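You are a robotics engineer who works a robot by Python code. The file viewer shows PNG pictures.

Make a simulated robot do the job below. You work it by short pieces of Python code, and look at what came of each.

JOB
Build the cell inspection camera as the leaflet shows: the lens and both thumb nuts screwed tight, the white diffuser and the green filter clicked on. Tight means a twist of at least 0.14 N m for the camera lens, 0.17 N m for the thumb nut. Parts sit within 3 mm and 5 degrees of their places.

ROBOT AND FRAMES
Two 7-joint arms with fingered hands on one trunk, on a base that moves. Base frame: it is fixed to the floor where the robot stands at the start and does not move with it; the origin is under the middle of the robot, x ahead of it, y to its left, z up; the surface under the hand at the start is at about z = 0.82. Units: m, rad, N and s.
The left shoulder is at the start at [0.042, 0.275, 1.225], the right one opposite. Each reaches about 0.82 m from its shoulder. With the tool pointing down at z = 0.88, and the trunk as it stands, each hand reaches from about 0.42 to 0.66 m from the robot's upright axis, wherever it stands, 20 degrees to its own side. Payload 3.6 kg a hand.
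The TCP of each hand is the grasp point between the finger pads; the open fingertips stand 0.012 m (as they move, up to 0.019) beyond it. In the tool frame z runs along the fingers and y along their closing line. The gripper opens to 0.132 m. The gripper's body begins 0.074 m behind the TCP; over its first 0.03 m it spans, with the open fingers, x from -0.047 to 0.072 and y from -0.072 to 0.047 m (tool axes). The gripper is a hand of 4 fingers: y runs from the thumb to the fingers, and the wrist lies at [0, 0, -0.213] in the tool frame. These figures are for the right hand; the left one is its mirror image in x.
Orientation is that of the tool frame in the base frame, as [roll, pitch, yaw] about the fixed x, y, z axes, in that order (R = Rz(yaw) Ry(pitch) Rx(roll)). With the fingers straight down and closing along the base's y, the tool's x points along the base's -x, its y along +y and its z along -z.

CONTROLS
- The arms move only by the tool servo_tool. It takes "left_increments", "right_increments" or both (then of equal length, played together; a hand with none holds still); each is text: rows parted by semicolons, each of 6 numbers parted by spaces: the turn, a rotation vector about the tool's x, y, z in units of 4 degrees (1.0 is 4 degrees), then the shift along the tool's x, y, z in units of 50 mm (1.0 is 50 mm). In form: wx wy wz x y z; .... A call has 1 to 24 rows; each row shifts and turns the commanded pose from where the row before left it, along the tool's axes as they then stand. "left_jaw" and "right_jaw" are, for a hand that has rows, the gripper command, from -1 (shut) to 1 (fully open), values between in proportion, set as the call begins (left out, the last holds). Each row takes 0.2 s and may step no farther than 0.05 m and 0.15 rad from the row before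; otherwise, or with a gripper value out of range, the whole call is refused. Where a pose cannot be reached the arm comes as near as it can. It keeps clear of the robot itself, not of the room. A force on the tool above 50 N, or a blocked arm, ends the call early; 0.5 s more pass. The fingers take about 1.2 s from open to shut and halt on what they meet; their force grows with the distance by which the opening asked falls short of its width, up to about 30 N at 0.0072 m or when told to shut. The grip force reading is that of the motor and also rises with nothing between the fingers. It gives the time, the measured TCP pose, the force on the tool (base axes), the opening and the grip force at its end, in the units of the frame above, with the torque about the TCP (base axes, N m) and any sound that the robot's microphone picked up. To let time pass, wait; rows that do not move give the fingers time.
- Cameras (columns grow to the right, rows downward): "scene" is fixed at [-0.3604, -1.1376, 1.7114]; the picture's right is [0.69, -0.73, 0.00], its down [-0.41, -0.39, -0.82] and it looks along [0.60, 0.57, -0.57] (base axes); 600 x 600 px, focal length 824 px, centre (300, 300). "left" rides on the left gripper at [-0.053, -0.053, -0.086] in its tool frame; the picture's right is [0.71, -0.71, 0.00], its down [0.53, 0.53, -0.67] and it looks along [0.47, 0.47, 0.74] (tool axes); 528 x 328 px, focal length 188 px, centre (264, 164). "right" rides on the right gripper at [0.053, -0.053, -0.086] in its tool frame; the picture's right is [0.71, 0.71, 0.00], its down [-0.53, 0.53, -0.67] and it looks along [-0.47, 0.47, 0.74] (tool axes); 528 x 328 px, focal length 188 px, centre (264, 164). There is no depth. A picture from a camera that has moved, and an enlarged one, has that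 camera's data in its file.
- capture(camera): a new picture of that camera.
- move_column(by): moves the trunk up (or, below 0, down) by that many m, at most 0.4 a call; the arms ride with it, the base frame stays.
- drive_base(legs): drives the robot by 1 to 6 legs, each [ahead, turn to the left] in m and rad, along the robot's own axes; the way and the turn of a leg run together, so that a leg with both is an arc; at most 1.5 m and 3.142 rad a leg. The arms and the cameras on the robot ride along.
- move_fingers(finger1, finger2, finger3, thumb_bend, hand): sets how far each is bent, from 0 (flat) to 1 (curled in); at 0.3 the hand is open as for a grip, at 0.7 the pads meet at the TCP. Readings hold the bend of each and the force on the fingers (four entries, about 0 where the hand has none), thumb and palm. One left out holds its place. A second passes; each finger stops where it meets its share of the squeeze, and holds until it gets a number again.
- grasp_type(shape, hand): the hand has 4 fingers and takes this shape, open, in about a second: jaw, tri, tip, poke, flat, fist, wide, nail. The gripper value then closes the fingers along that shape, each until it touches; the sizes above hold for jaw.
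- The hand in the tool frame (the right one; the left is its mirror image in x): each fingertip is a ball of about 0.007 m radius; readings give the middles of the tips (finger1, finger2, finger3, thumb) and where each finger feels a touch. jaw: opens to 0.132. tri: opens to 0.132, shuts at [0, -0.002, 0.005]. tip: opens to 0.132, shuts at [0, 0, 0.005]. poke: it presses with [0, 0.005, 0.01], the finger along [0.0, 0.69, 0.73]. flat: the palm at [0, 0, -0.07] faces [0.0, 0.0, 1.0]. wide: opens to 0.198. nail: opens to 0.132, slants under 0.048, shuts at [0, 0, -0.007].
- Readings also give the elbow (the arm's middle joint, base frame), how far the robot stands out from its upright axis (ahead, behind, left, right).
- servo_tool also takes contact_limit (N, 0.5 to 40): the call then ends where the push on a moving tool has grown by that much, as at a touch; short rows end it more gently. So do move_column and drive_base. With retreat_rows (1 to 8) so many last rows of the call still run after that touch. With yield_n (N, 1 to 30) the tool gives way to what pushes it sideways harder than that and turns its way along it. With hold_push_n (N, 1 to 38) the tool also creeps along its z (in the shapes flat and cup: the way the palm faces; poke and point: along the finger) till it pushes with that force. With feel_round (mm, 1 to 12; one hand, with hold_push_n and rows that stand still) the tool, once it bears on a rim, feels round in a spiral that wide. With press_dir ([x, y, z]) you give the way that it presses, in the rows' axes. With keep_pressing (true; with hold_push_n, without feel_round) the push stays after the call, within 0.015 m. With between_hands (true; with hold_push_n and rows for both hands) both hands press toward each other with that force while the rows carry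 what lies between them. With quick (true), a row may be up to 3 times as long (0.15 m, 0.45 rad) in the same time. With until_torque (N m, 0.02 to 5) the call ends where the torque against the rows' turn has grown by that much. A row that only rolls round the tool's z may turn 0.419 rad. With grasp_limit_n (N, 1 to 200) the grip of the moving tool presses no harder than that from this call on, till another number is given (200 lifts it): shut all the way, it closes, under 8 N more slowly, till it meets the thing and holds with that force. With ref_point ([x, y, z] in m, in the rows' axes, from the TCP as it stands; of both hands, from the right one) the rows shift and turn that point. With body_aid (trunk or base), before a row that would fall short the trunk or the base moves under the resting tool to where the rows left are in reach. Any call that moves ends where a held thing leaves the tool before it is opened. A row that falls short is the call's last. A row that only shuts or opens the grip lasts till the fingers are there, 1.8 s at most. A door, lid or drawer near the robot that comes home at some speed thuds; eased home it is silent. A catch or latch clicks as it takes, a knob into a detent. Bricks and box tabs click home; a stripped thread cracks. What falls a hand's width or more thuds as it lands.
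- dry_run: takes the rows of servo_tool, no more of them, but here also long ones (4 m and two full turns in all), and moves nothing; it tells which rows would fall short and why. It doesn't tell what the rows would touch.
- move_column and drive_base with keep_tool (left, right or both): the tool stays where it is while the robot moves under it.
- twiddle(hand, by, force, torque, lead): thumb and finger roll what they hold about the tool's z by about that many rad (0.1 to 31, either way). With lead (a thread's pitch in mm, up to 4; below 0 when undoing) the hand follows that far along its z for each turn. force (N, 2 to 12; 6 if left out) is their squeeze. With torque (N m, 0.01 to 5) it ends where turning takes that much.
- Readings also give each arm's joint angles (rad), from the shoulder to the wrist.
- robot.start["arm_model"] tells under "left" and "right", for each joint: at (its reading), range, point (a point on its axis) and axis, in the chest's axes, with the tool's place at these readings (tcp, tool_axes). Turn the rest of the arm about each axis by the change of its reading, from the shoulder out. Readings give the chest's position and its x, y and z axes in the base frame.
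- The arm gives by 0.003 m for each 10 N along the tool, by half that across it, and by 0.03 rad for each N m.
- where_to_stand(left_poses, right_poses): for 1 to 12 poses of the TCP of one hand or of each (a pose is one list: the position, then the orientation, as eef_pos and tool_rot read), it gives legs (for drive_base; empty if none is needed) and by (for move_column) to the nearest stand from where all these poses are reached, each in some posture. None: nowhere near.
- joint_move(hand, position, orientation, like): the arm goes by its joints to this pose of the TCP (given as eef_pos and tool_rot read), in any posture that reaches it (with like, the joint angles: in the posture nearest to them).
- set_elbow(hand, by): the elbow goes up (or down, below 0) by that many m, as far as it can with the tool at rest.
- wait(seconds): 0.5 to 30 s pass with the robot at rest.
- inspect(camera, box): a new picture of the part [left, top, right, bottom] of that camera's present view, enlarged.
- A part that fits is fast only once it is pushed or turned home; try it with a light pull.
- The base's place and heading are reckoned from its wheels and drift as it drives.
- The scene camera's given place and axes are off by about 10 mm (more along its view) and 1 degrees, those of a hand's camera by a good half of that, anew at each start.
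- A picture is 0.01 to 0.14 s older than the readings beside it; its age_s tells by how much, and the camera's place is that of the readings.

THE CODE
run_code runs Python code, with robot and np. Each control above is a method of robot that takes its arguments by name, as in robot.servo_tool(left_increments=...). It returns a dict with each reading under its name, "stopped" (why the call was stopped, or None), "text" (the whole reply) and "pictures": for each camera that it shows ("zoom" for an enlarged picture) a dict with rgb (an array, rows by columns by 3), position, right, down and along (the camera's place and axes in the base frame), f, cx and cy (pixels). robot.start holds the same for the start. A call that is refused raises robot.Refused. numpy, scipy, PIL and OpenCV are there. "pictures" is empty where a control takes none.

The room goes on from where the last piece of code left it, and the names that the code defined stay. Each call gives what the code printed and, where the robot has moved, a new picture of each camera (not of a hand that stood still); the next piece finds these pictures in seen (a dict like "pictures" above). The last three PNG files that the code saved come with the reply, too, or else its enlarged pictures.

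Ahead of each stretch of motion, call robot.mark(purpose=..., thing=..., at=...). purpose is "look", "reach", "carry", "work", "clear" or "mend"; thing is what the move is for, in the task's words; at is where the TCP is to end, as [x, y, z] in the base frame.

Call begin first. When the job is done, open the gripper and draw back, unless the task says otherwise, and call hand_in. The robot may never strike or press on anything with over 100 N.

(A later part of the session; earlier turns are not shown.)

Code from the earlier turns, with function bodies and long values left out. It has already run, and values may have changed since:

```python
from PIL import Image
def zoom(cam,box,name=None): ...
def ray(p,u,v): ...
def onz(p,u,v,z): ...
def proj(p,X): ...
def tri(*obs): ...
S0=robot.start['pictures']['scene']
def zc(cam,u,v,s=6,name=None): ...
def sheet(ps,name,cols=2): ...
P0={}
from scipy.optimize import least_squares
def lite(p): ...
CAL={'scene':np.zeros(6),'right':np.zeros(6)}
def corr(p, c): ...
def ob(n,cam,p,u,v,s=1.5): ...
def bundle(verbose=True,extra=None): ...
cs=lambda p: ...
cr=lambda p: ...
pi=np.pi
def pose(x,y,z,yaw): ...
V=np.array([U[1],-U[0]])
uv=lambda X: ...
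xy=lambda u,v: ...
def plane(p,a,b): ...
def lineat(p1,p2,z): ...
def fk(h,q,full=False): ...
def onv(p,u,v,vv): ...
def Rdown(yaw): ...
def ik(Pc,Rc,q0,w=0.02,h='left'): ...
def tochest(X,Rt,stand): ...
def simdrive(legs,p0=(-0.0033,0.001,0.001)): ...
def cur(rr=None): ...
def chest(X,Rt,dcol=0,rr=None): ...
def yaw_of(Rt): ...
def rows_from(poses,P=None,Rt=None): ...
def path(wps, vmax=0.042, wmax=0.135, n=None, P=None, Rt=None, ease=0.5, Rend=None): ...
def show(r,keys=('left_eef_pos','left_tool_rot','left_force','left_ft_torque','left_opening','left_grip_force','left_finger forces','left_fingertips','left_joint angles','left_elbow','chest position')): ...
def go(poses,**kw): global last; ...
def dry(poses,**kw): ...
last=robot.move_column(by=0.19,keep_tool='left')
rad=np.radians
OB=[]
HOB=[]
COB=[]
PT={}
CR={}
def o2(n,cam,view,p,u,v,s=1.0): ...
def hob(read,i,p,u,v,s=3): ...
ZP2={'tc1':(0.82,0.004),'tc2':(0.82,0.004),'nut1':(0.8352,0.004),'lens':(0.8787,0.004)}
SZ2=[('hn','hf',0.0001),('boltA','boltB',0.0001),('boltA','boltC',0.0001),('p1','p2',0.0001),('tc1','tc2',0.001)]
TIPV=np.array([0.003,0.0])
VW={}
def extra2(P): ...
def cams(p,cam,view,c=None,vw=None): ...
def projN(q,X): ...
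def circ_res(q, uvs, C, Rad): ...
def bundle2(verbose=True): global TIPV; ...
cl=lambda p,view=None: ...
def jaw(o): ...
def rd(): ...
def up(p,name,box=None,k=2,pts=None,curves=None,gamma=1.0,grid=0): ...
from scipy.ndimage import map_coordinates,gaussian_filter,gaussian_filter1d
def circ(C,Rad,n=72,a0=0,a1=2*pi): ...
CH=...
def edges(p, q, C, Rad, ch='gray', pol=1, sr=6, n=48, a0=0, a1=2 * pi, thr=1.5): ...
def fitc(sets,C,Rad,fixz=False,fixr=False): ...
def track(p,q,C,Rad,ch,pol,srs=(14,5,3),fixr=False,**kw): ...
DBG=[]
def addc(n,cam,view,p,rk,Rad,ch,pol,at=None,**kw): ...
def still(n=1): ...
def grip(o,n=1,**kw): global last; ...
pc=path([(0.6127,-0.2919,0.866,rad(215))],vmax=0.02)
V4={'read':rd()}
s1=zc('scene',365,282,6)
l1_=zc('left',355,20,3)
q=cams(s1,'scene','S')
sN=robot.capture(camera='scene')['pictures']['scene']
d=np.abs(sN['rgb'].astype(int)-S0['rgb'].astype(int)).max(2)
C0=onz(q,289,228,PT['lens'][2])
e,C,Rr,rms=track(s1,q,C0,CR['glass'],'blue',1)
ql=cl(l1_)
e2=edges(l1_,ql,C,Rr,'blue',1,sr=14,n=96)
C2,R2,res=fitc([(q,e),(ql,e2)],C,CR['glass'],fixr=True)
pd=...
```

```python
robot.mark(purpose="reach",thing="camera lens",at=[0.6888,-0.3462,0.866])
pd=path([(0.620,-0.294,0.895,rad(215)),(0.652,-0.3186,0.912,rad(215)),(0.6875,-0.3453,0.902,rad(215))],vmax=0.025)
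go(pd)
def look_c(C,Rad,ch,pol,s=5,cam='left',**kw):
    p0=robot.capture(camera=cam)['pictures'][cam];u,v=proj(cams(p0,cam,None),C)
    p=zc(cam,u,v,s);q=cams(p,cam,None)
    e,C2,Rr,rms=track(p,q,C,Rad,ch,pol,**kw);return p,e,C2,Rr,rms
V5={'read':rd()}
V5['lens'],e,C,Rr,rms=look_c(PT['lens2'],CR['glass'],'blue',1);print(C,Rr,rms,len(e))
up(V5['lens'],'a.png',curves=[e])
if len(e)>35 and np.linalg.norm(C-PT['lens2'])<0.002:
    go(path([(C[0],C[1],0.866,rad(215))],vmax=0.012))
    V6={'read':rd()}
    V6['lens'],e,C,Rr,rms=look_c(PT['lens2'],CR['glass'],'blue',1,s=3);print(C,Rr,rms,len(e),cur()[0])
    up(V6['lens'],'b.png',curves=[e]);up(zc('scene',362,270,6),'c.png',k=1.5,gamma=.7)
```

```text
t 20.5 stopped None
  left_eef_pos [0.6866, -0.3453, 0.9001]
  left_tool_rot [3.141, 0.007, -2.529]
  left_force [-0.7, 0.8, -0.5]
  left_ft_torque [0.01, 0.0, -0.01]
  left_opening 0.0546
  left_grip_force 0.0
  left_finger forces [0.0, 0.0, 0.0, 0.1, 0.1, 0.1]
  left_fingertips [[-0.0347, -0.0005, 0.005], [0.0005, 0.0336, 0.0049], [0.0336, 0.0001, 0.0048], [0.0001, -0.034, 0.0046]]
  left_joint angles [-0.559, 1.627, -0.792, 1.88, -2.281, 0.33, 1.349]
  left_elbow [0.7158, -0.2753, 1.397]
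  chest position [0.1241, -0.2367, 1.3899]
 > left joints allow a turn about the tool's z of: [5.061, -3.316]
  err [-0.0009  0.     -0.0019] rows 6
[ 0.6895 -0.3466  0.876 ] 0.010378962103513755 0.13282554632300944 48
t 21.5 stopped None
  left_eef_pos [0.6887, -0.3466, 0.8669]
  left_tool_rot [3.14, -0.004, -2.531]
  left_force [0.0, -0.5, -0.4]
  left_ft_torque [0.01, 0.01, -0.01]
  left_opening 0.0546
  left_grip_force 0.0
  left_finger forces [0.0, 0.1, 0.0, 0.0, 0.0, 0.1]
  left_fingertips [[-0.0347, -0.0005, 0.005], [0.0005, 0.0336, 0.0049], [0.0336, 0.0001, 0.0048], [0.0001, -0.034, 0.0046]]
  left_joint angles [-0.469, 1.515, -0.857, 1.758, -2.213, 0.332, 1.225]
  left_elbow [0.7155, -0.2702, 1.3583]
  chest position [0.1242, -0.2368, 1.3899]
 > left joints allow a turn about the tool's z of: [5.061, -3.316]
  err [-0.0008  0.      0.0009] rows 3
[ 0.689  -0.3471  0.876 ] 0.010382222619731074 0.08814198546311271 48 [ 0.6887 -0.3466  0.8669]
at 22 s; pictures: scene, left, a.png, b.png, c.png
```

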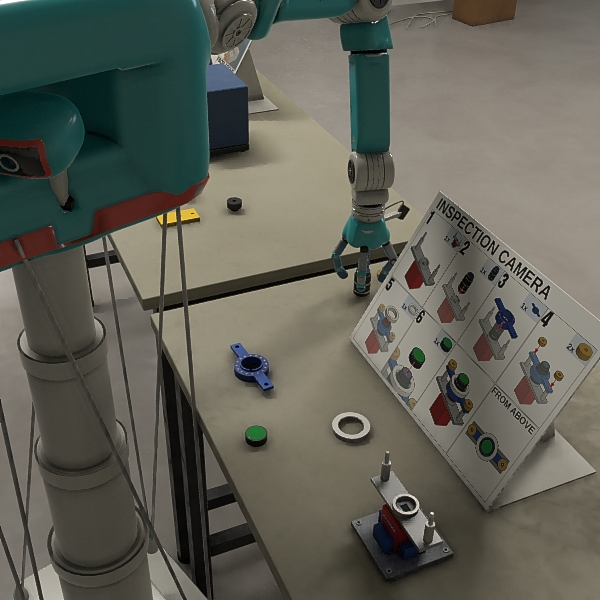

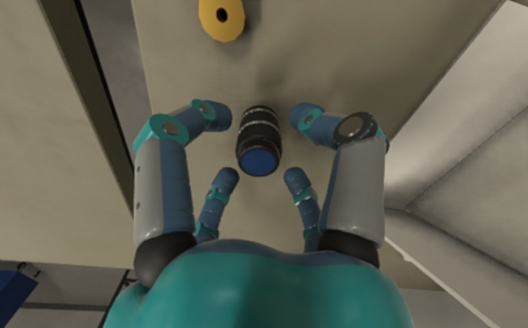

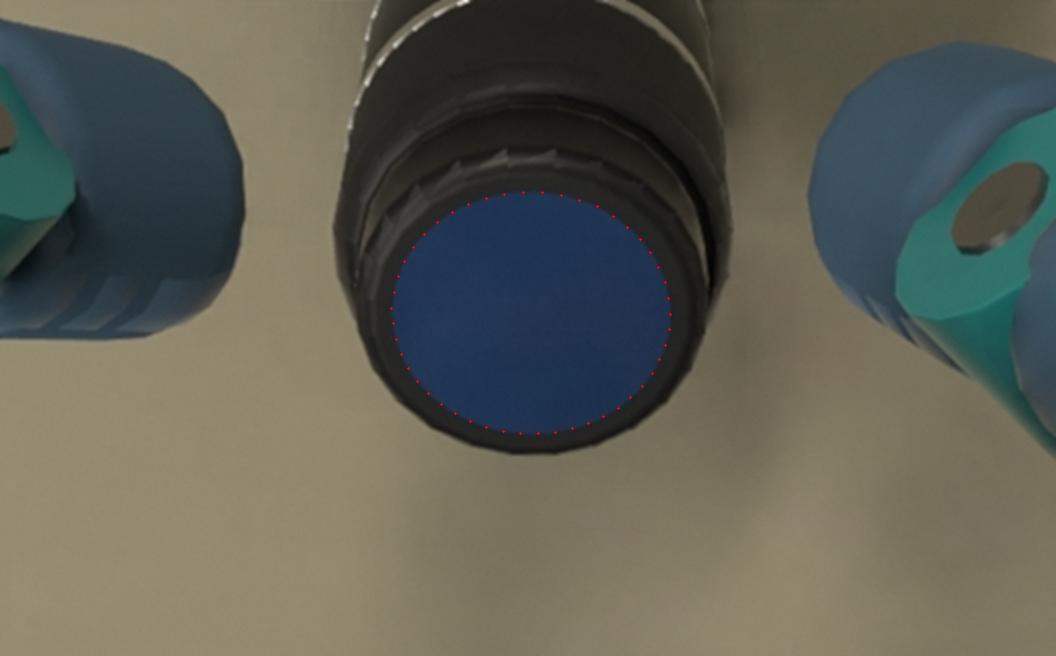

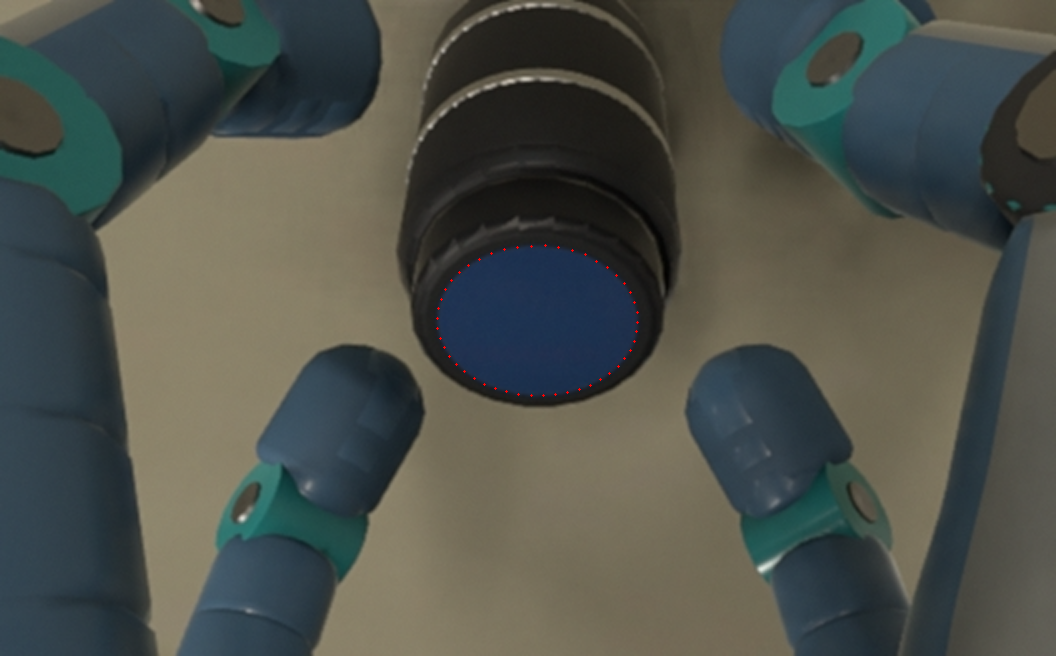

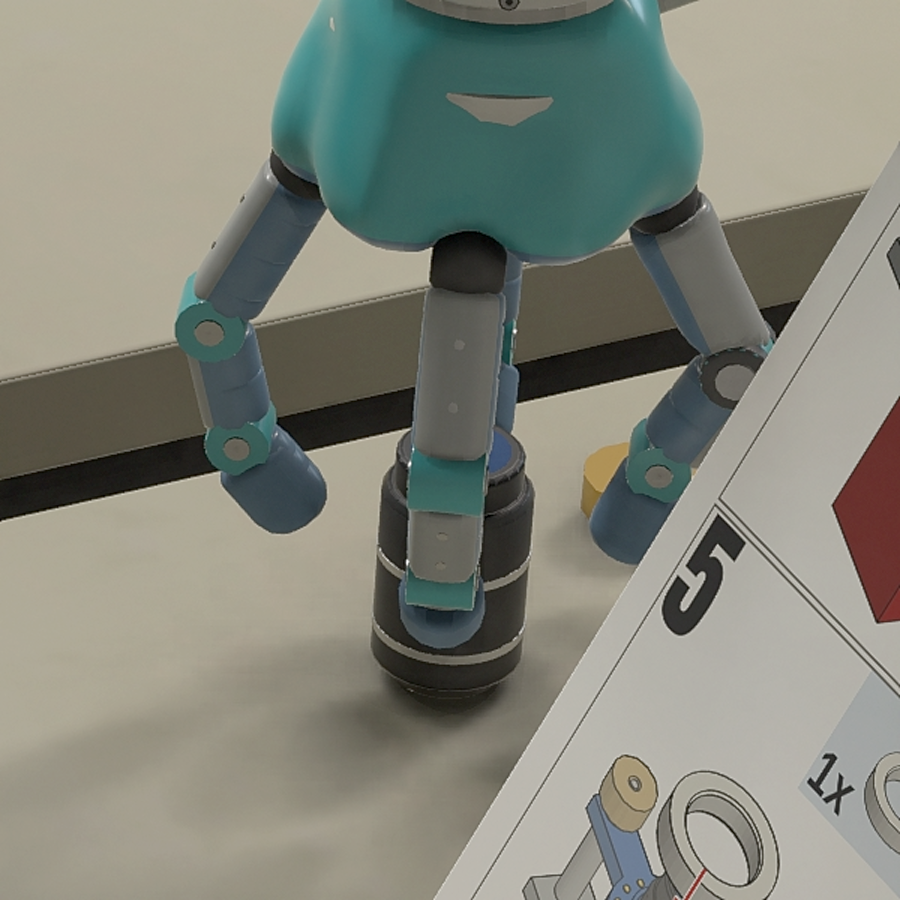

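```python
V6['nut']=zc('left',222,22,5)
grip(None,grasp_limit_n=16)
print(last['text'])
V7={'read':rd()}
V7['lens'],e,C,Rr,rms=look_c(PT['lens2'],CR['glass'],'blue',1,s=3);print(C,Rr,rms,len(e),cur()[0])
up(V7['lens'],'b.png',curves=[e]);up(V6['nut'],'a.png',grid=50);
```

```text
t 24.0 stopped None
  left_eef_pos [0.6897, -0.3472, 0.8682]
  left_tool_rot [3.14, -0.004, -2.531]
  left_force [0.1, -0.4, 0.3]
  left_ft_torque [-0.03, 0.0, -0.02]
  left_opening 0.0261
  left_grip_force 11.5
  left_finger forces [10.5, 10.9, 10.3, 0.1, 10.9, 0.0]
  left_fingertips [[-0.0235, 0.0003, 0.0048], [0.0001, 0.0198, 0.0049], [0.017, -0.0002, 0.0047], [-0.0003, -0.0191, 0.0045]]
  left_joint angles [-0.469, 1.52, -0.859, 1.758, -2.208, 0.328, 1.222]
  left_elbow [0.7144, -0.2715, 1.3591]
  chest position [0.1241, -0.2368, 1.3899]
 > left joints allow a turn about the tool's z of: [5.061, -3.316]
t: 24.0
left_eef_pos: [0.6897, -0.3472, 0.8682]
left_tool_rot: [3.14, -0.004, -2.531]
left_force: [0.1, -0.4, 0.3]
left_mean force: [0.13, 0.16, 0.19]
left_ft_torque: [-0.03, 0.0, -0.02]
left_opening: 0.0261
left_grip_force: 11.5
left_shape: jaw
left_bend: [0.6, 0.62, 0.64, 0.62]
left_finger forces: [10.5, 10.9, 10.3, 0.1, 10.9, 0.0]
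left_fingertips: [[-0.0235, 0.0003, 0.0048], [0.0001, 0.0198, 0.0049], [0.017, -0.0002, 0.0047], [-0.0003, -0.0191, 0.0045]]
left_touch: [[-0.0192, -0.0002, 0.0049], [0.0003, 0.0159, 0.0049], [0.0127, 0.0002, 0.0047], [-0.0006, -0.0159, 0.0052]]
left_joint angles: [-0.469, 1.52, -0.859, 1.758, -2.208, 0.328, 1.222]
left_elbow: [0.7144, -0.2715, 1.3591]
right_eef_pos: [-0.3495, -0.4975, 1.3363]
right_tool_rot: [-3.141, 0.0, 1.465]
right_force: [0.3, -1.1, -0.8]
right_mean force: [-0.03, 0.06, 0.03]
right_ft_torque: [-0.02, 0.03, 0.02]
right_opening: 0.1323
right_grip_force: 0.1
right_shape: jaw
right_bend: [0.3, 0.3, 0.3, 0.3]
right_finger forces: [0.1, 0.1, 0.1, 0.0, 0.0, 0.0]
right_fingertips: [[0.0722, -0.0005, 0.0051], [0.0001, 0.072, 0.0049], [-0.072, -0.0003, 0.005], [0.0002, -0.0732, 0.0048]]
right_joint angles: [0.127, 2.328, -0.096, 2.032, -0.853, 1.311, 1.885]
right_elbow: [-0.3858, -0.2151, 1.6065]
left joints allow a turn about the tool's z of: [5.061, -3.316]
trunk travel left (down, up): [-0.665, 0.011]
robot x, y, heading: [0.1255, -0.2412, -1.681]
stands out: [0.391, 0.26, 0.68, 0.585]
chest position: [0.1241, -0.2368, 1.3899]
chest axes: [[-0.1066, -0.9943, 0.0001], [0.9943, -0.1066, -0.0001], [0.0001, 0.0001, 1.0]]
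[ 0.69   -0.3448  0.876 ] 0.010528690295151261 0.29272023725915175 48 [ 0.6897 -0.3472  0.8682]
at 24 s; pictures: scene, left, b.png, a.png
```

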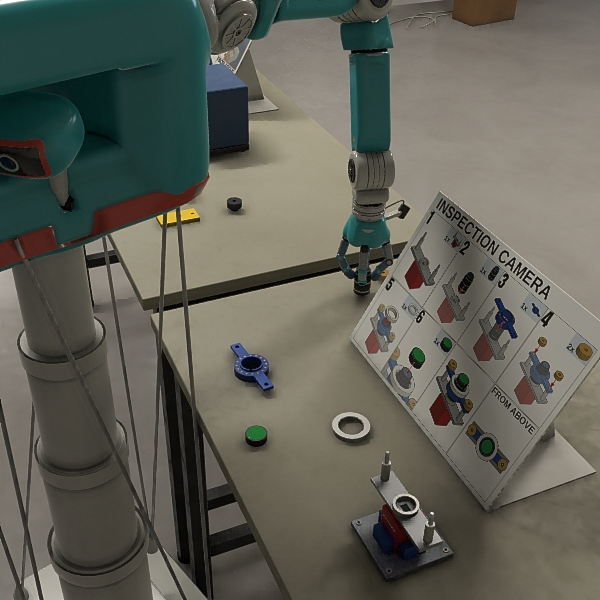

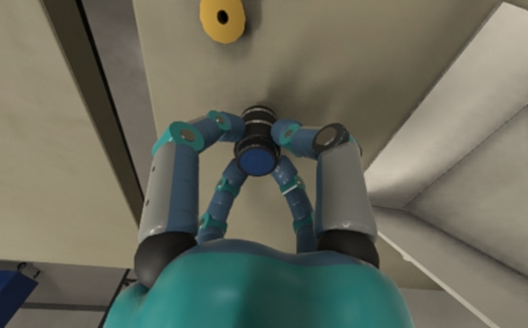

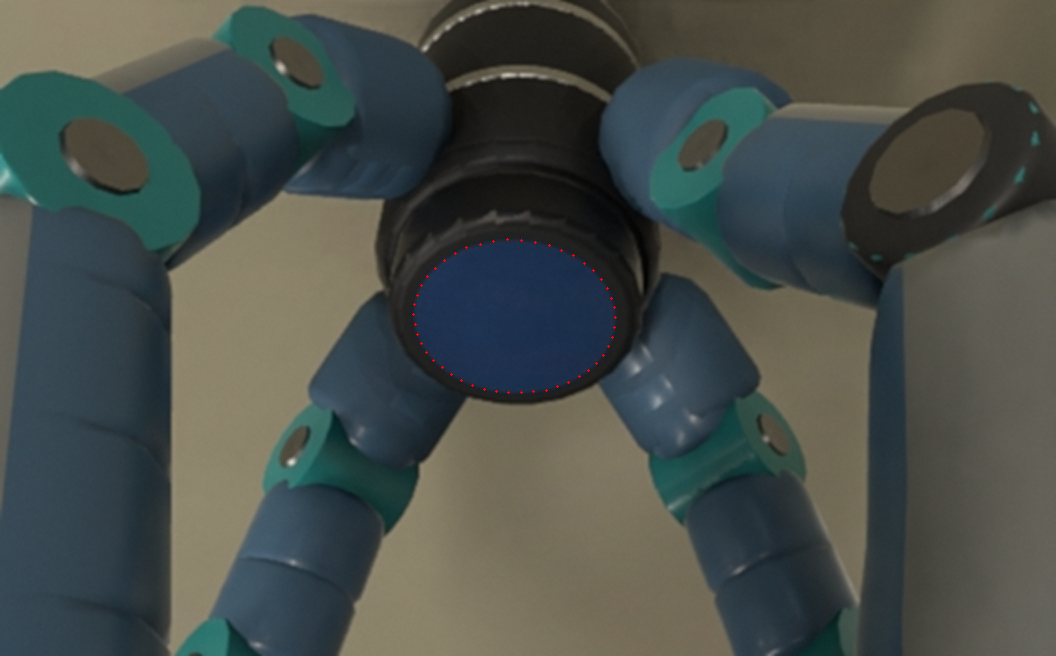

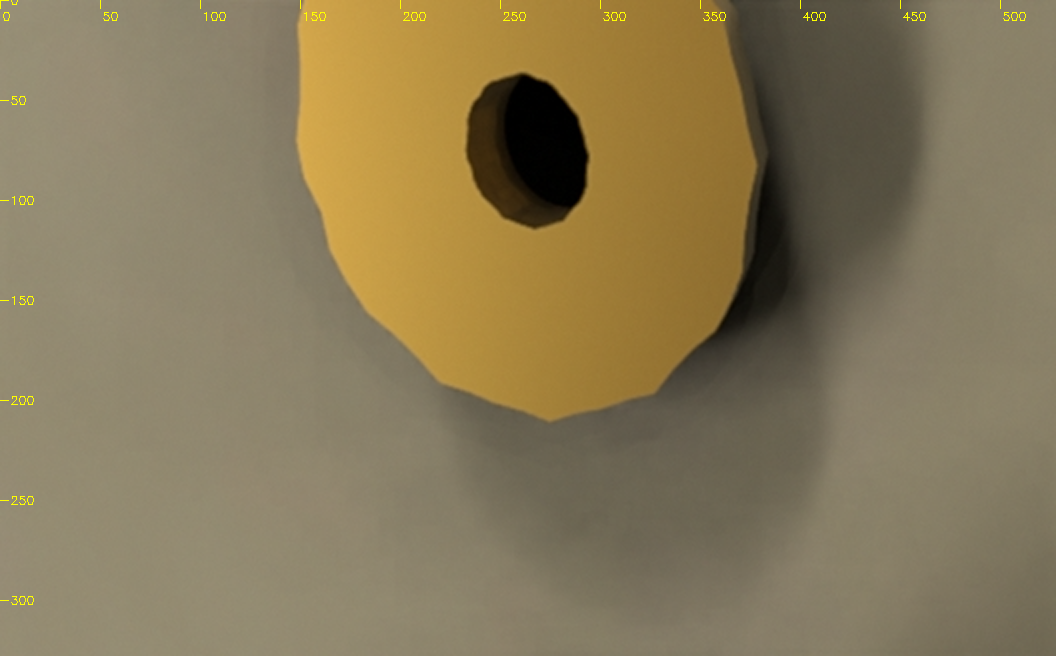

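```python
off=np.array([-0.0032,0.0,0.0]);psi=rad(282)
tgt=PT['mount'][:2]-(Rdown(psi)@off)[:2]
P,_=cur()
wps=[(P[0]-0.004,P[1]+0.002,0.90,rad(215)),(*xy(0.30,0.11),0.95,rad(222)),(*xy(0.26,0.25),0.975,rad(240)),(*xy(0.205,0.45),1.005,rad(265)),(*(tgt+0.02*-V),0.995,rad(280)),(*tgt,0.962,psi)]
pe=path(wps,vmax=0.04);dry(pe)
for p_,R_ in pe: print(uv(p_),round(p_[2],3),round(np.degrees(yaw_of(R_))))
```

```text
19 rows: every row is in reach
left fingertips at the last pose, as now bent (base frame): [[0.277, -0.737, 0.955], [0.262, -0.763, 0.955], [0.285, -0.776, 0.955], [0.3, -0.755, 0.955]]
[0.3874 0.077 ] 0.895 -145
[0.3735 0.0792] 0.918 -144
[0.3479 0.0858] 0.934 -143
[0.3167 0.0988] 0.945 -140
[0.2894 0.1209] 0.954 -136
[0.2728 0.1535] 0.961 -132
[0.2651 0.1944] 0.968 -127
[0.2611 0.2395] 0.974 -121
[0.2545 0.2836] 0.979 -116
[0.244  0.3254] 0.985 -110
[0.2311 0.3658] 0.99 -105
[0.2178 0.4063] 0.997 -100
[0.2057 0.4474] 1.005 -95
[0.1958 0.489 ] 1.012 -91
[0.1883 0.5275] 1.017 -87
[0.1832 0.5601] 1.015 -84
[0.1803 0.5856] 1.005 -81
[0.1793 0.6037] 0.986 -79
[0.1795 0.617 ] 0.962 -78
at 24 s; pictures: scene
```

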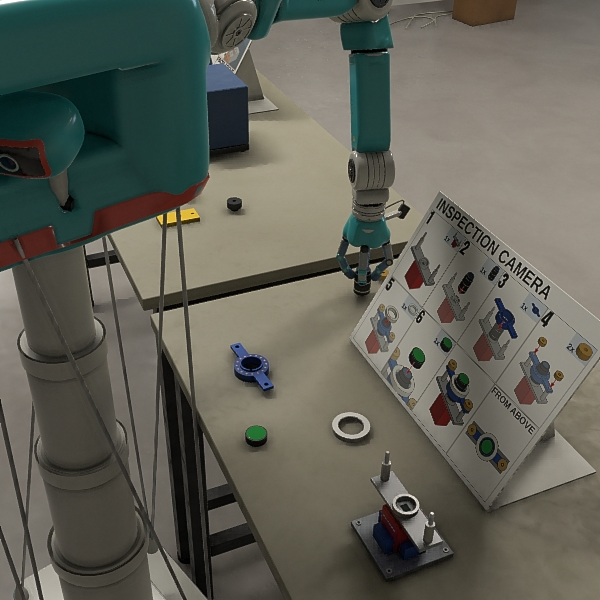

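```python
robot.mark(purpose="carry",thing="camera lens",at=[float(tgt[0]),float(tgt[1]),0.936])
go(pe);print(last['left_touch'])
V8={'read':rd()}
V8['l']=zc('left',262,125,2.5);V8['s']=zc('scene',407,475,6)
up(V8['l'],'a.png',k=2,gamma=.7,grid=50);up(V8['s'],'b.png',k=1.6,gamma=.7,grid=50);
```

```text
t 28.4 stopped None
  left_eef_pos [0.2824, -0.7592, 0.9584]
  left_tool_rot [-3.136, -0.005, -1.363]
  left_force [-0.1, -0.2, -0.7]
  left_ft_torque [0.0, -0.01, 0.02]
  left_opening 0.0261
  left_grip_force 16.2
  left_finger forces [15.7, 15.9, 12.4, 0.1, 15.1, 0.0]
  left_fingertips [[-0.0222, -0.0006, 0.0051], [0.0001, 0.0198, 0.0049], [0.017, -0.0002, 0.0047], [-0.0001, -0.018, 0.005]]
  left_joint angles [0.724, 0.419, -0.679, 1.243, -2.384, 1.597, 2.51]
  left_elbow [0.4605, -0.5294, 1.19]
  chest position [0.1249, -0.2367, 1.3867]
 > left joints allow a turn about the tool's z of: [5.76, -0.698]
  err [-0.0005  0.0005 -0.0036] rows 19
[[-0.0192, 0.0005, 0.0049], [-0.0004, 0.0154, 0.005], [0.0124, -0.0008, 0.0048], [-0.0016, -0.0147, 0.0051]]
at 28 s; pictures: scene, left, a.png, b.png
```

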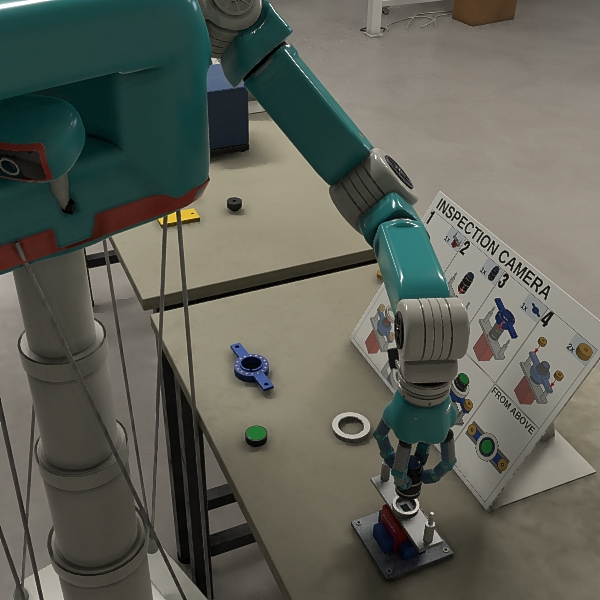

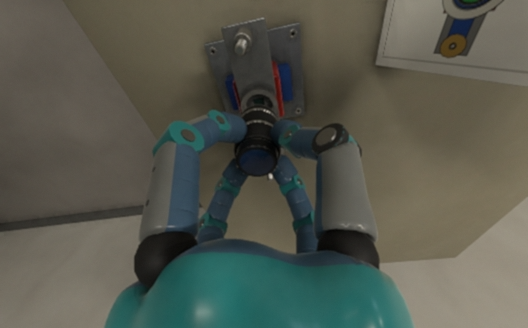

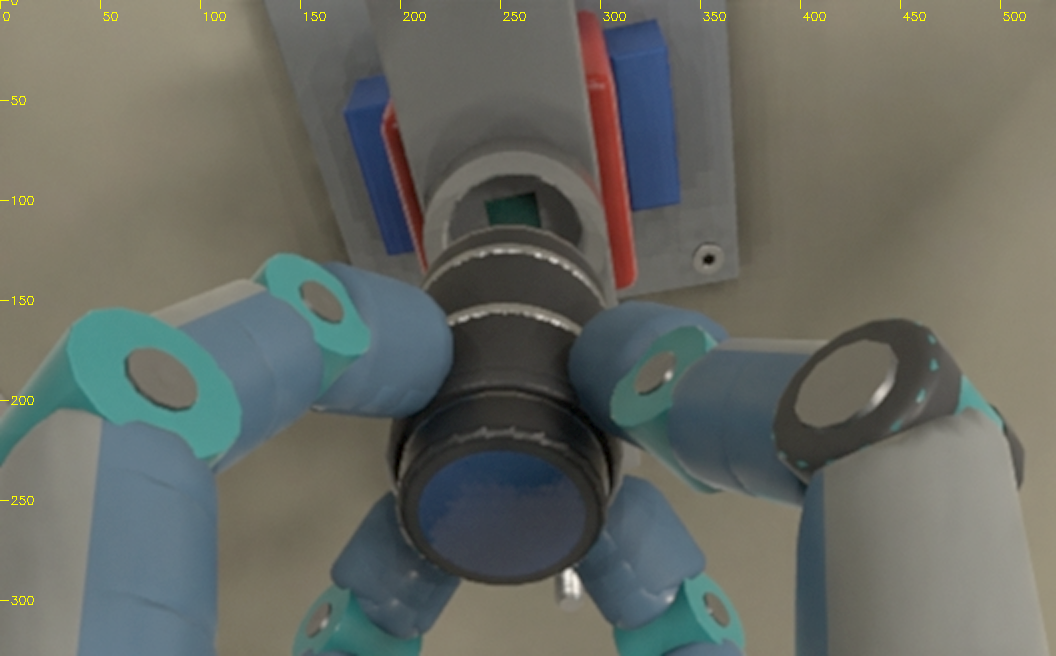

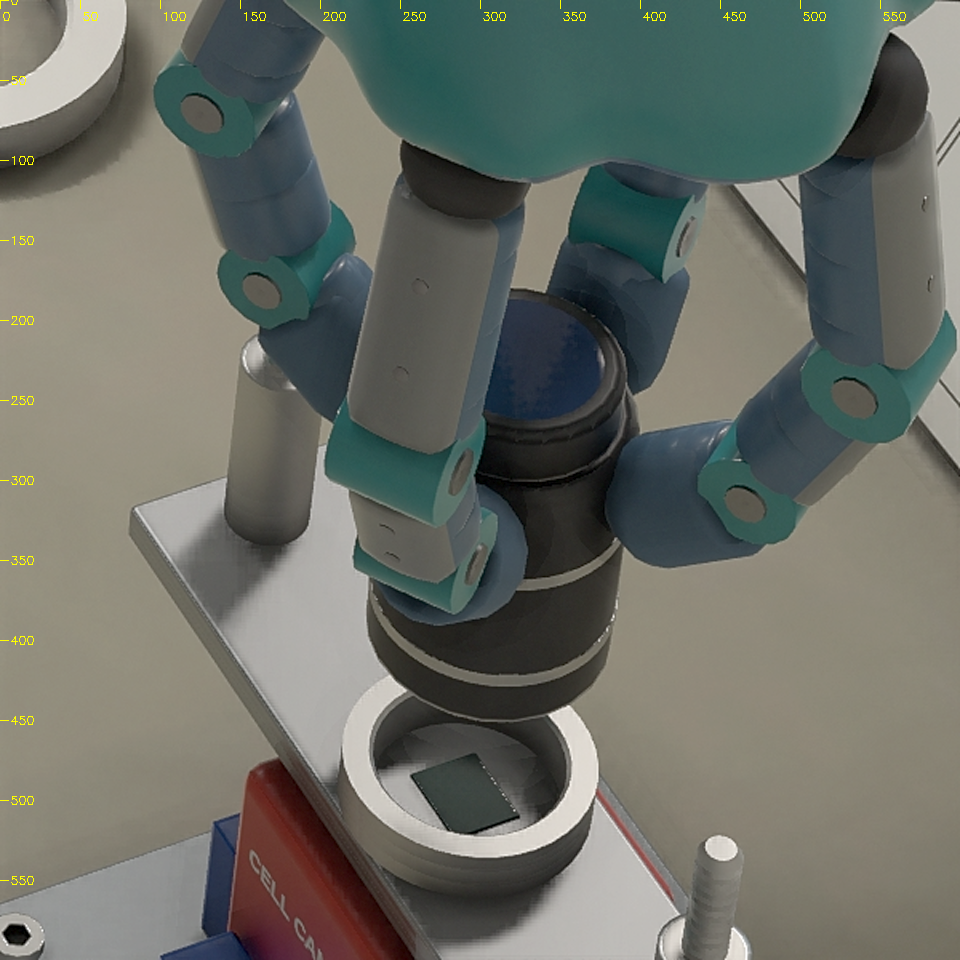

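```python
V8['a']=zc('left',240,50,6);V8['b']=zc('left',295,45,6);V8['c']=zc('left',270,108,6);V8['d']=zc('left',259,152,6)
ims=[]
for k in 'abcd':
    q=cl(V8[k]);ims.append(up(V8[k],None,k=1.5,gamma=.7,grid=50,pts=[proj(q,PT[n]) for n in ('p1','p2','boltA','boltB','boltC','mount')]))
sheet(ims,'a.png')
```

```text
at 28 s; pictures: a.png
```

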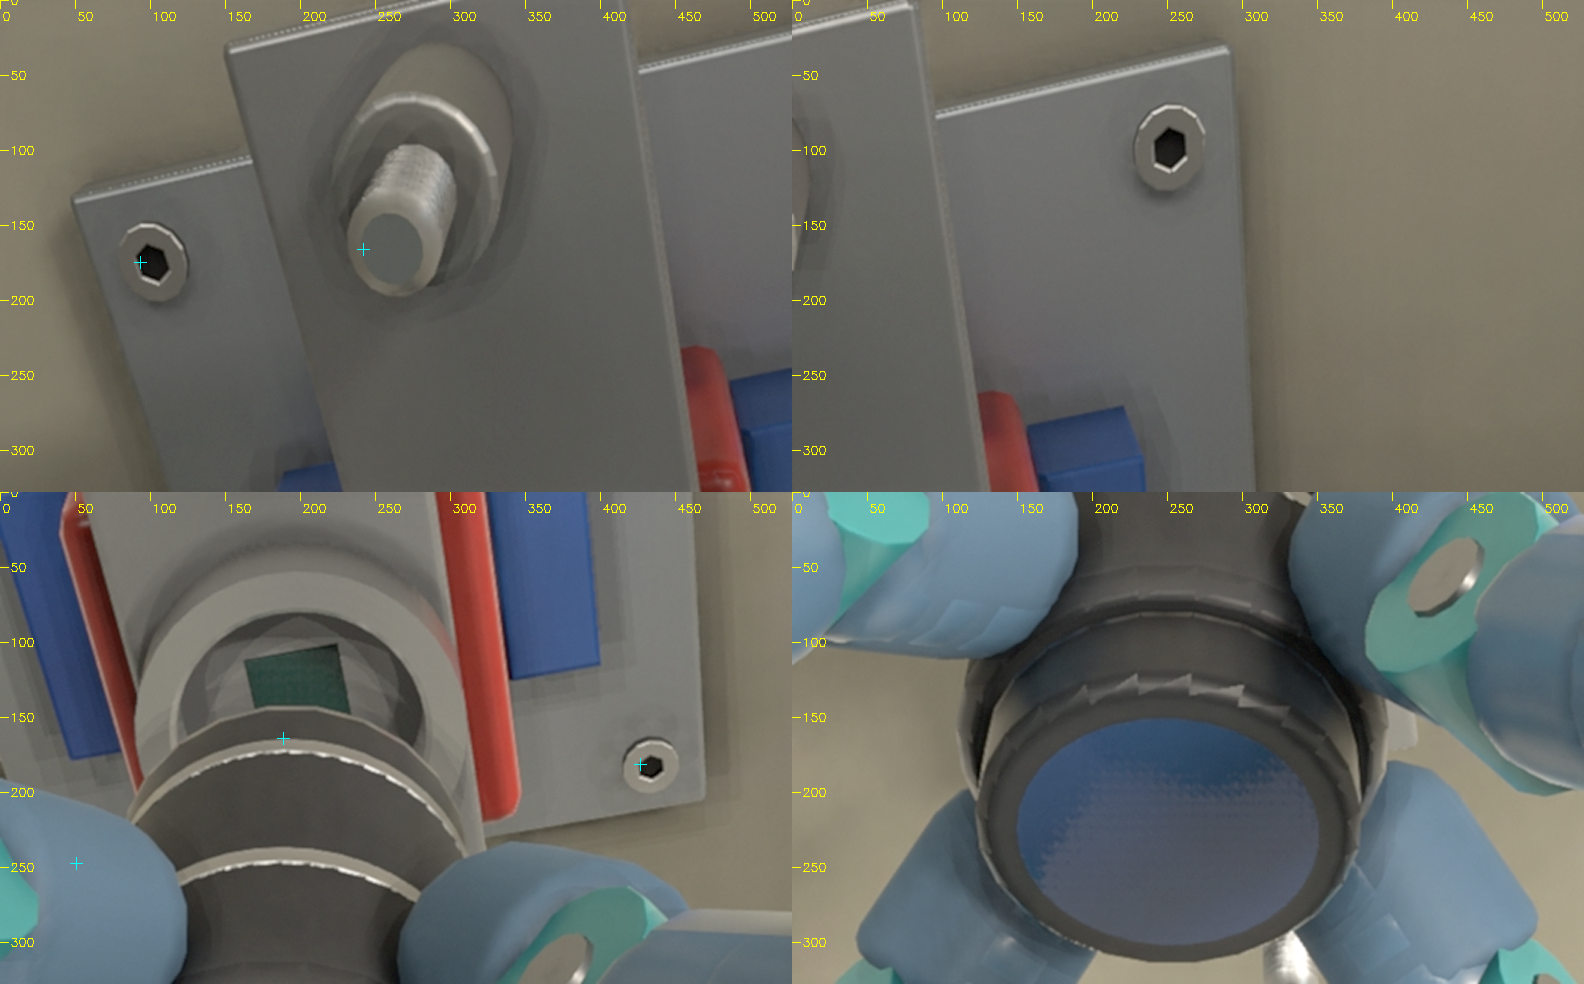

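```python
import inspect as _i
o2('boltB','left','V8',V8['a'],102,175,1);o2('p1','left','V8',V8['a'],261.5,166.5,1);o2('boltC','left','V8',V8['c'],434,183,1);o2('boltD','left','V8',V8['b'],252,98.5,1)
PT['boltD']=PT['boltB']+PT['boltC']-PT['boltA'];SZ2.append(('boltA','boltD',0.0001))
_e2=extra2
def extra2(P):
    o=_e2(P)
    o+=list((P['boltB']+P['boltC']-P['boltA']-P['boltD'])[:2]/0.0001)
    return o
addc('lens2','scene','S',s1,'glass',0.0104,'blue',1)
addc('lens2','left','V5',V5['lens'],'glass',0.0104,'blue',1)
addc('lens2','left','V6',V6['lens'],'glass',0.0104,'blue',1)
SZ2.append(('lens','lens2',0.00005))
addc('mount','scene','S',P0['s_fix'],'mout',0.0173,'gray',1)
addc('nut1','scene','S',s1,'nhole',0.0032,'gray',-1,srs=(5,3))
addc('nut1','left','V6',V6['nut'],'nhole',0.0032,'gray',-1,at=(263,75),srs=(8,4))
VPRI=np.array([.002,.002,.002,.0006,.0006,.0006])
def bundle2(verbose=True):
    global TIPV
    names=sorted({o[0] for o in OB}|{o[0] for o in COB});views=sorted({o[2] for o in OB+COB if o[1]=='left'});rn=sorted({o[5] for o in COB})
    for n in names:
        if n not in PT:
            oo=[o for o in OB if o[0]==n]
            PT[n]=(tri(*[(cams(o[3],o[1],o[2]),o[4],o[5]) for o in oo])[0] if len(oo)>1 else onz(cams(oo[0][3],oo[0][1],oo[0][2]),oo[0][4],oo[0][5],0.83))
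    for v in views: VW.setdefault(v,np.zeros(6))
    x0=np.concatenate([CAL['scene'],CAL['left'],TIPV]+[PT[n] for n in names]+[VW[v] for v in views]+[[CR[k] for k in rn]])
    a=14;b=a+3*len(names);cc=b+6*len(views)
    def unpack(x): return {'scene':x[:6],'left':x[6:12]},x[12:14],{n:x[a+3*i:a+3+3*i] for i,n in enumerate(names)},{v:x[b+6*i:b+6+6*i] for i,v in enumerate(views)},dict(zip(rn,x[cc:]))
    cache={}
    def cm(p,cam,view,c,vw):
        key=(id(p),c[cam].tobytes(),vw[view].tobytes() if view in vw else b'')
        if key not in cache:
            if len(cache)>5000: cache.clear()
            cache[key]=cams(p,cam,view,c,vw)
        return cache[key]
    def res(x):
        c,tv,P,vw,cr_=unpack(x);r=[]
        for n,cam,view,p,u,v,s in OB: r+=list((proj(cm(p,cam,view,c,vw),P[n])-[u,v])/s)
        for Pp,Rp,t,i,p,u,v,s in HOB:
            e=np.array([[-1,0,0],[0,1,0],[1,0,0],[0,-1,0]][i]);X=Pp+Rp@(t+e*tv[0]+[0,0,tv[1]])
            r+=list((proj(cm(p,'scene','S',c,vw),X)-[u,v])/s)
        for n,cam,view,p,uvs,rk,s in COB: r+=list(circ_res(cm(p,cam,view,c,vw),uvs,P[n],cr_[rk])/s)
        r+=list(x[:6]/[.02,.02,.03,.015,.015,.02])+list(x[6:12]/[.01,.01,.01,.005,.005,.012])+[(tv[0]-.003)/.002,tv[1]/.002]
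        for v in views: r+=list(vw[v]/VPRI)
        for n,(z,s) in ZP2.items(): r.append((P[n][2]-z)/s)
        for m,n,s in SZ2: r.append((P[m][2]-P[n][2])/s)
        r+=extra2(P)
        return np.array(r)
    s=least_squares(res,x0,x_scale=0.01,loss='soft_l1',f_scale=2,max_nfev=30)
    c,TIPV,P,vw,cr_=unpack(s.x);CAL.update(c);PT.update(P);VW.update(vw);CR.update(cr_)
    sd=np.sqrt(np.diag(np.linalg.pinv(s.jac.T@s.jac)))
    if verbose:
        print('cost',round(s.cost,1),'n',len(s.fun));print('scene',CAL['scene'],sd[:6]);print('left',CAL['left'],sd[6:12]);print('tip',TIPV,np.round(s.fun[2*len(OB):2*len(OB)+2*len(HOB)],1))
        for i,n in enumerate(names):
            print(n,PT[n],(sd[a+3*i:a+3+3*i]*1000).round(1),[(o[2],*np.round(s.fun[2*k:2*k+2]*o[6],1).tolist()) for k,o in enumerate(OB) if o[0]==n])
        print({v:(VW[v]*1000).round(1).tolist() for v in views},{k:round(float(v),5) for k,v in CR.items()})
del ZP2['nut1']
bundle2()
sheet([d for d in DBG if d.shape[0]==328],'a.png');sheet([d for d in DBG if d.shape[0]==600],'b.png');DBG.clear()
```

```text
lens2 S glass 48 [ 0.6888 -0.3462  0.876 ] 0.01044 0.15
lens2 V5 glass 48 [ 0.6895 -0.3466  0.876 ] 0.01038 0.13
lens2 V6 glass 48 [ 0.689  -0.3471  0.876 ] 0.01038 0.09
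mount S mout 48 [ 0.2823 -0.7567  0.8922] 0.01696 0.15
nut1 S nhole 48 [ 0.7603 -0.3402  0.8352] 0.00321 0.09
nut1 V6 nhole 48 [ 0.7607 -0.3403  0.8352] 0.00322 0.35
cost 14.4 n 799
scene [-0.0043  0.0093 -0.019   0.0166  0.0012  0.0161] [0.0014 0.0012 0.0014 0.0014 0.0022 0.0019]
left [ 0.0032  0.0011 -0.0002  0.0014  0.0041 -0.0099] [0.0018 0.0016 0.0015 0.0005 0.0013 0.0013]
tip [0.0016 0.0005] [-0.4 -1.  -0.6  0.3 -0.  -0.3 -0.5 -0.2  0.   0.3 -0.7  0.7 -0.1  0.4]
boltA [ 0.2282 -0.7795  0.8299] [0.5 0.5 1.8] [('S', -0.0, -0.5), ('V1', 0.3, -0.7)]
boltB [ 0.2603 -0.7021  0.8298] [0.4 0.4 1.8] [('S', 0.1, -0.4), ('V3', -0.3, 0.3), ('V8', 0.3, 0.3)]
boltC [ 0.3056 -0.8115  0.8299] [0.6 0.5 1.8] [('S', 0.3, 0.2), ('V8', 0.0, -0.2)]
boltD [ 0.3377 -0.7341  0.8299] [0.5 0.5 1.8] [('V8', -0.2, -0.1)]
diff [ 0.396  -0.5719  0.8292] [0.4 0.4 1.7] []
filt [ 0.2798 -0.4841  0.8324] [0.4 0.4 1.7] []
hf [ 0.4007 -0.3113  0.834 ] [0.5 0.5 1.7] [('S', 0.1, 0.2), ('V1', 0.3, 0.3), ('V2', -0.2, -0.0), ('V3', -0.1, 0.2)]
hn [ 0.3678 -0.416   0.834 ] [0.4 0.5 1.7] [('S', -0.2, 0.4), ('V1', -0.5, 0.2), ('V2', -0.1, 0.2)]
lens [ 0.613  -0.2912  0.8755] [0.5 0.5 1.8] []
lens2 [ 0.6891 -0.3457  0.8755] [0.6 0.5 1.8] []
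mount [ 0.2829 -0.7569  0.8919] [0.5 0.4 1.8] [('V1', 0.2, 1.6)]
nut1 [ 0.7614 -0.3389  0.834 ] [0.6 0.6 1.9] []
p1 [ 0.3039 -0.7062  0.9324] [0.4 0.4 1.8] [('S', 0.3, 0.5), ('V1', -1.3, 1.3), ('V8', -0.1, -0.0)]
p2 [ 0.2618 -0.8075  0.9324] [0.6 0.5 1.8] [('S', 0.1, 0.2), ('V1', 0.0, 2.6)]
tc1 [ 0.3657 -0.1189  0.8201] [1.4 2.4 2. ] [('S', 0.1, -1.1), ('V2', 0.5, -0.7)]
tc2 [ 0.3852 -0.0692  0.8201] [1.5 2.5 2. ] [('S', -0.2, -0.4), ('V2', -0.0, -0.6)]
{'V1': [0.5, -0.2, -0.2, 0.1, -0.2, -0.3], 'V2': [-0.8, 0.3, 0.3, 0.4, 0.3, 0.6], 'V3': [0.6, 0.5, -0.6, 0.2, -0.1, -0.2], 'V5': [-0.4, -0.0, -0.0, -0.0, 0.3, 0.0], 'V6': [0.4, -0.8, 1.2, -0.4, -0.1, -0.3], 'V8': [-0.1, 0.2, -0.7, -0.2, -0.1, 0.2]} {'glass': 0.01045, 'green': 0.01447, 'dout': 0.02896, 'mout': 0.01697, 'nhole': 0.00326}
at 28 s; pictures: a.png, b.png
```

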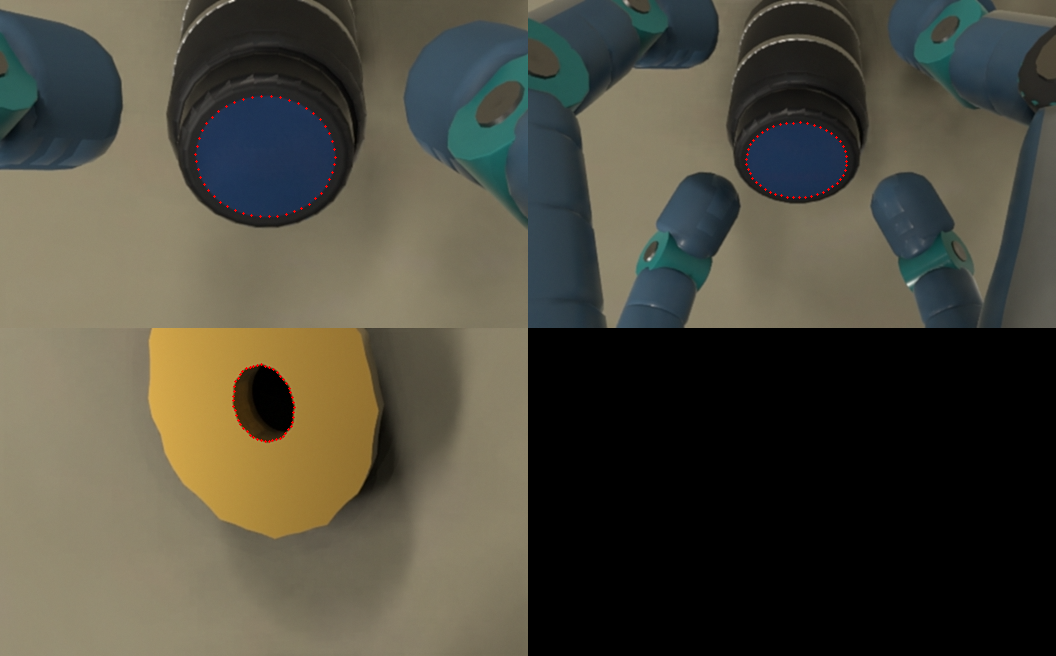

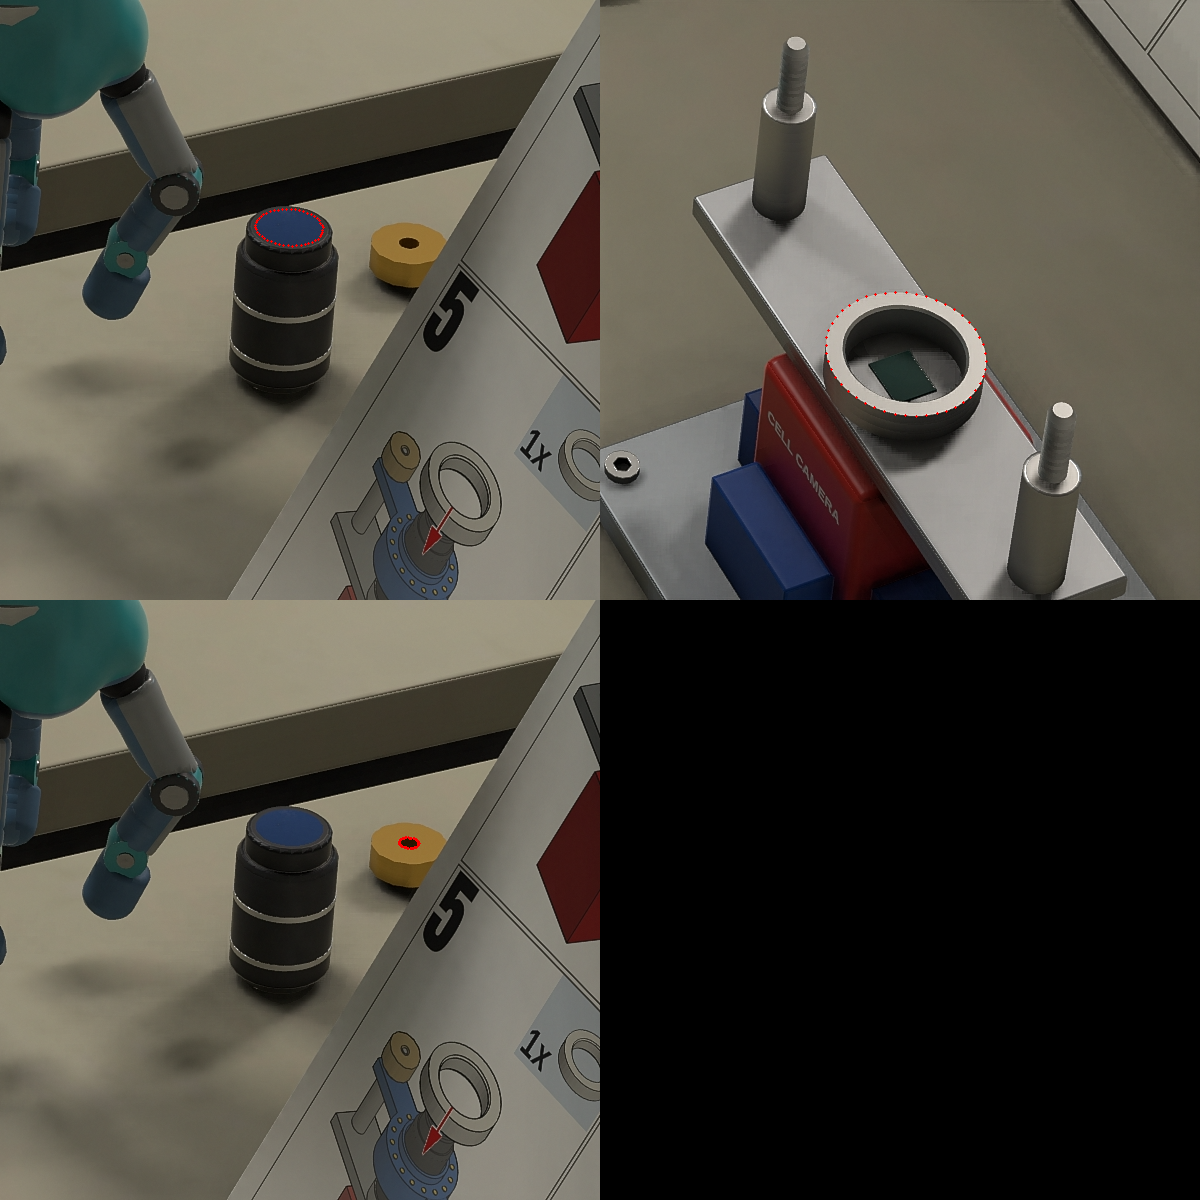

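```python
def circ3(C,Rb,c,Rad,a): return C+(Rb@(np.array(c)[:,None]+np.array([Rad*np.cos(a),Rad*np.sin(a),0*a]))).T
def edges3(p,q,C,Rb,c,Rad,ch,pol,sr,a,thr=1.5):
    im=gaussian_filter(CH[ch](p['rgb'].astype(float)),0.8)
    A=projN(q,circ3(C,Rb,c,Rad,a));B=projN(q,circ3(C,Rb,c,Rad,a+1e-3));cc=projN(q,C+Rb@np.array(c))[0]
    t=B-A;t/=np.linalg.norm(t,axis=1)[:,None];N=np.c_[t[:,1],-t[:,0]];N*=np.sign(((A-cc)*N).sum(1))[:,None]
    ss=np.arange(-sr,sr+.01,.25);out=[]
    for x,nn in zip(A,N):
        pp=x+np.outer(ss,nn)
        if pp.min()<1 or pp[:,0].max()>im.shape[1]-1 or pp[:,1].max()>im.shape[0]-1: continue
        prof=map_coordinates(im,[pp[:,1]-.5,pp[:,0]-.5],order=3,prefilter=False)
        g=-np.gradient(prof,.25);g=g*pol if pol else np.abs(g)
        k=np.argmax(g)
        if 0<k<len(ss)-1 and g[k]>thr: out.append(pp[k])
    return np.array(out).reshape(-1,2)
def res3(q,e,C,Rb,c,Rad):
    if len(e)==0: return np.zeros(0)
    qq=dict(q);qq['position']=Rb.T@(q['position']-C)
    for k in ('right','down','along'): qq[k]=Rb.T@q[k]
    return circ_res(qq,e,np.array(c,float),Rad)
def facing(q,C,half,n=24):
    d=q['position']-C;a=np.arctan2(d[1],d[0]);return np.linspace(a-half,a+half,n)
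I3=np.eye(3);ALL=np.linspace(0,2*pi,48,endpoint=False)
# band heights from the standing lens
qs=cams(s1,'scene','S');q6=cl(V6['lens'],'V6');C=PT['lens2']
im=gaussian_filter(s1['rgb'].mean(2),0.6)
hs=np.arange(0.005,0.06,0.0001)
prof=[np.median(map_coordinates(im,(projN(qs,circ3(C,I3,(0,0,-h),0.0161,facing(qs,C,0.6)))-.5).T[::-1],order=1)) for h in hs]
g=np.gradient(prof);print([(round(hs[i],4),round(g[i],1)) for i in range(1,len(g)-1) if abs(g[i])>0.6 and abs(g[i])>=abs(g[i-1]) and abs(g[i])>=abs(g[i+1])])
im=gaussian_filter(V6['lens']['rgb'].mean(2),0.6)
prof=[np.median(map_coordinates(im,(projN(q6,circ3(C,I3,(0,0,-h),0.0161,facing(q6,C,0.6)))-.5).T[::-1],order=1)) for h in hs]
g=np.gradient(prof);print([(round(hs[i],4),round(g[i],1)) for i in range(1,len(g)-1) if abs(g[i])>0.6 and abs(g[i])>=abs(g[i-1]) and abs(g[i])>=abs(g[i+1])])
up(s1,'a.png',box=(200,180,380,420),k=4,gamma=.6,curves=[projN(qs,circ3(C,I3,(0,0,-h),rr,ALL)) for h,rr in [(0,0.01045),(0.0105,0.016),(0.0495,0.016),(0.0555,0.0125)]]);
```

```text
[(np.float64(0.0059), np.float64(2.3)), (np.float64(0.0063), np.float64(-3.7)), (np.float64(0.0068), np.float64(2.0)), (np.float64(0.0072), np.float64(0.8)), (np.float64(0.0098), np.float64(0.6)), (np.float64(0.023), np.float64(9.8)), (np.float64(0.0234), np.float64(-0.7)), (np.float64(0.0238), np.float64(-0.8)), (np.float64(0.025), np.float64(-10.2)), (np.float64(0.041), np.float64(8.8)), (np.float64(0.0418), np.float64(-0.6)), (np.float64(0.043), np.float64(-9.1)), (np.float64(0.0494), np.float64(2.6)), (np.float64(0.0497), np.float64(-1.0)), (np.float64(0.0499), np.float64(-1.0)), (np.float64(0.054), np.float64(1.2)), (np.float64(0.0545), np.float64(0.8)), (np.float64(0.0553), np.float64(1.2)), (np.float64(0.0558), np.float64(1.4)), (np.float64(0.0565), np.float64(1.7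)), (np.float64(0.057), np.float64(1.5)), (np.float64(0.0581), np.float64(0.9)), (np.float64(0.0587), np.float64(0.8)), (np.float64(0.0591), np.float64(1.2)), (np.float64(0.0597), np.float64(0.7))]
[(np.float64(0.0054), np.float64(2.4)), (np.float64(0.0222), np.float64(8.6)), (np.float64(0.0225), np.float64(7.6)), (np.float64(0.0234), np.float64(-3.0)), (np.float64(0.0251), np.float64(-5.2)), (np.float64(0.0396), np.float64(7.5)), (np.float64(0.0399), np.float64(5.3)), (np.float64(0.0403), np.float64(4.5)), (np.float64(0.0406), np.float64(2.1)), (np.float64(0.0416), np.float64(-2.6)), (np.float64(0.0429), np.float64(-4.2)), (np.float64(0.0431), np.float64(-15.1))]
at 28 s; pictures: a.png
```

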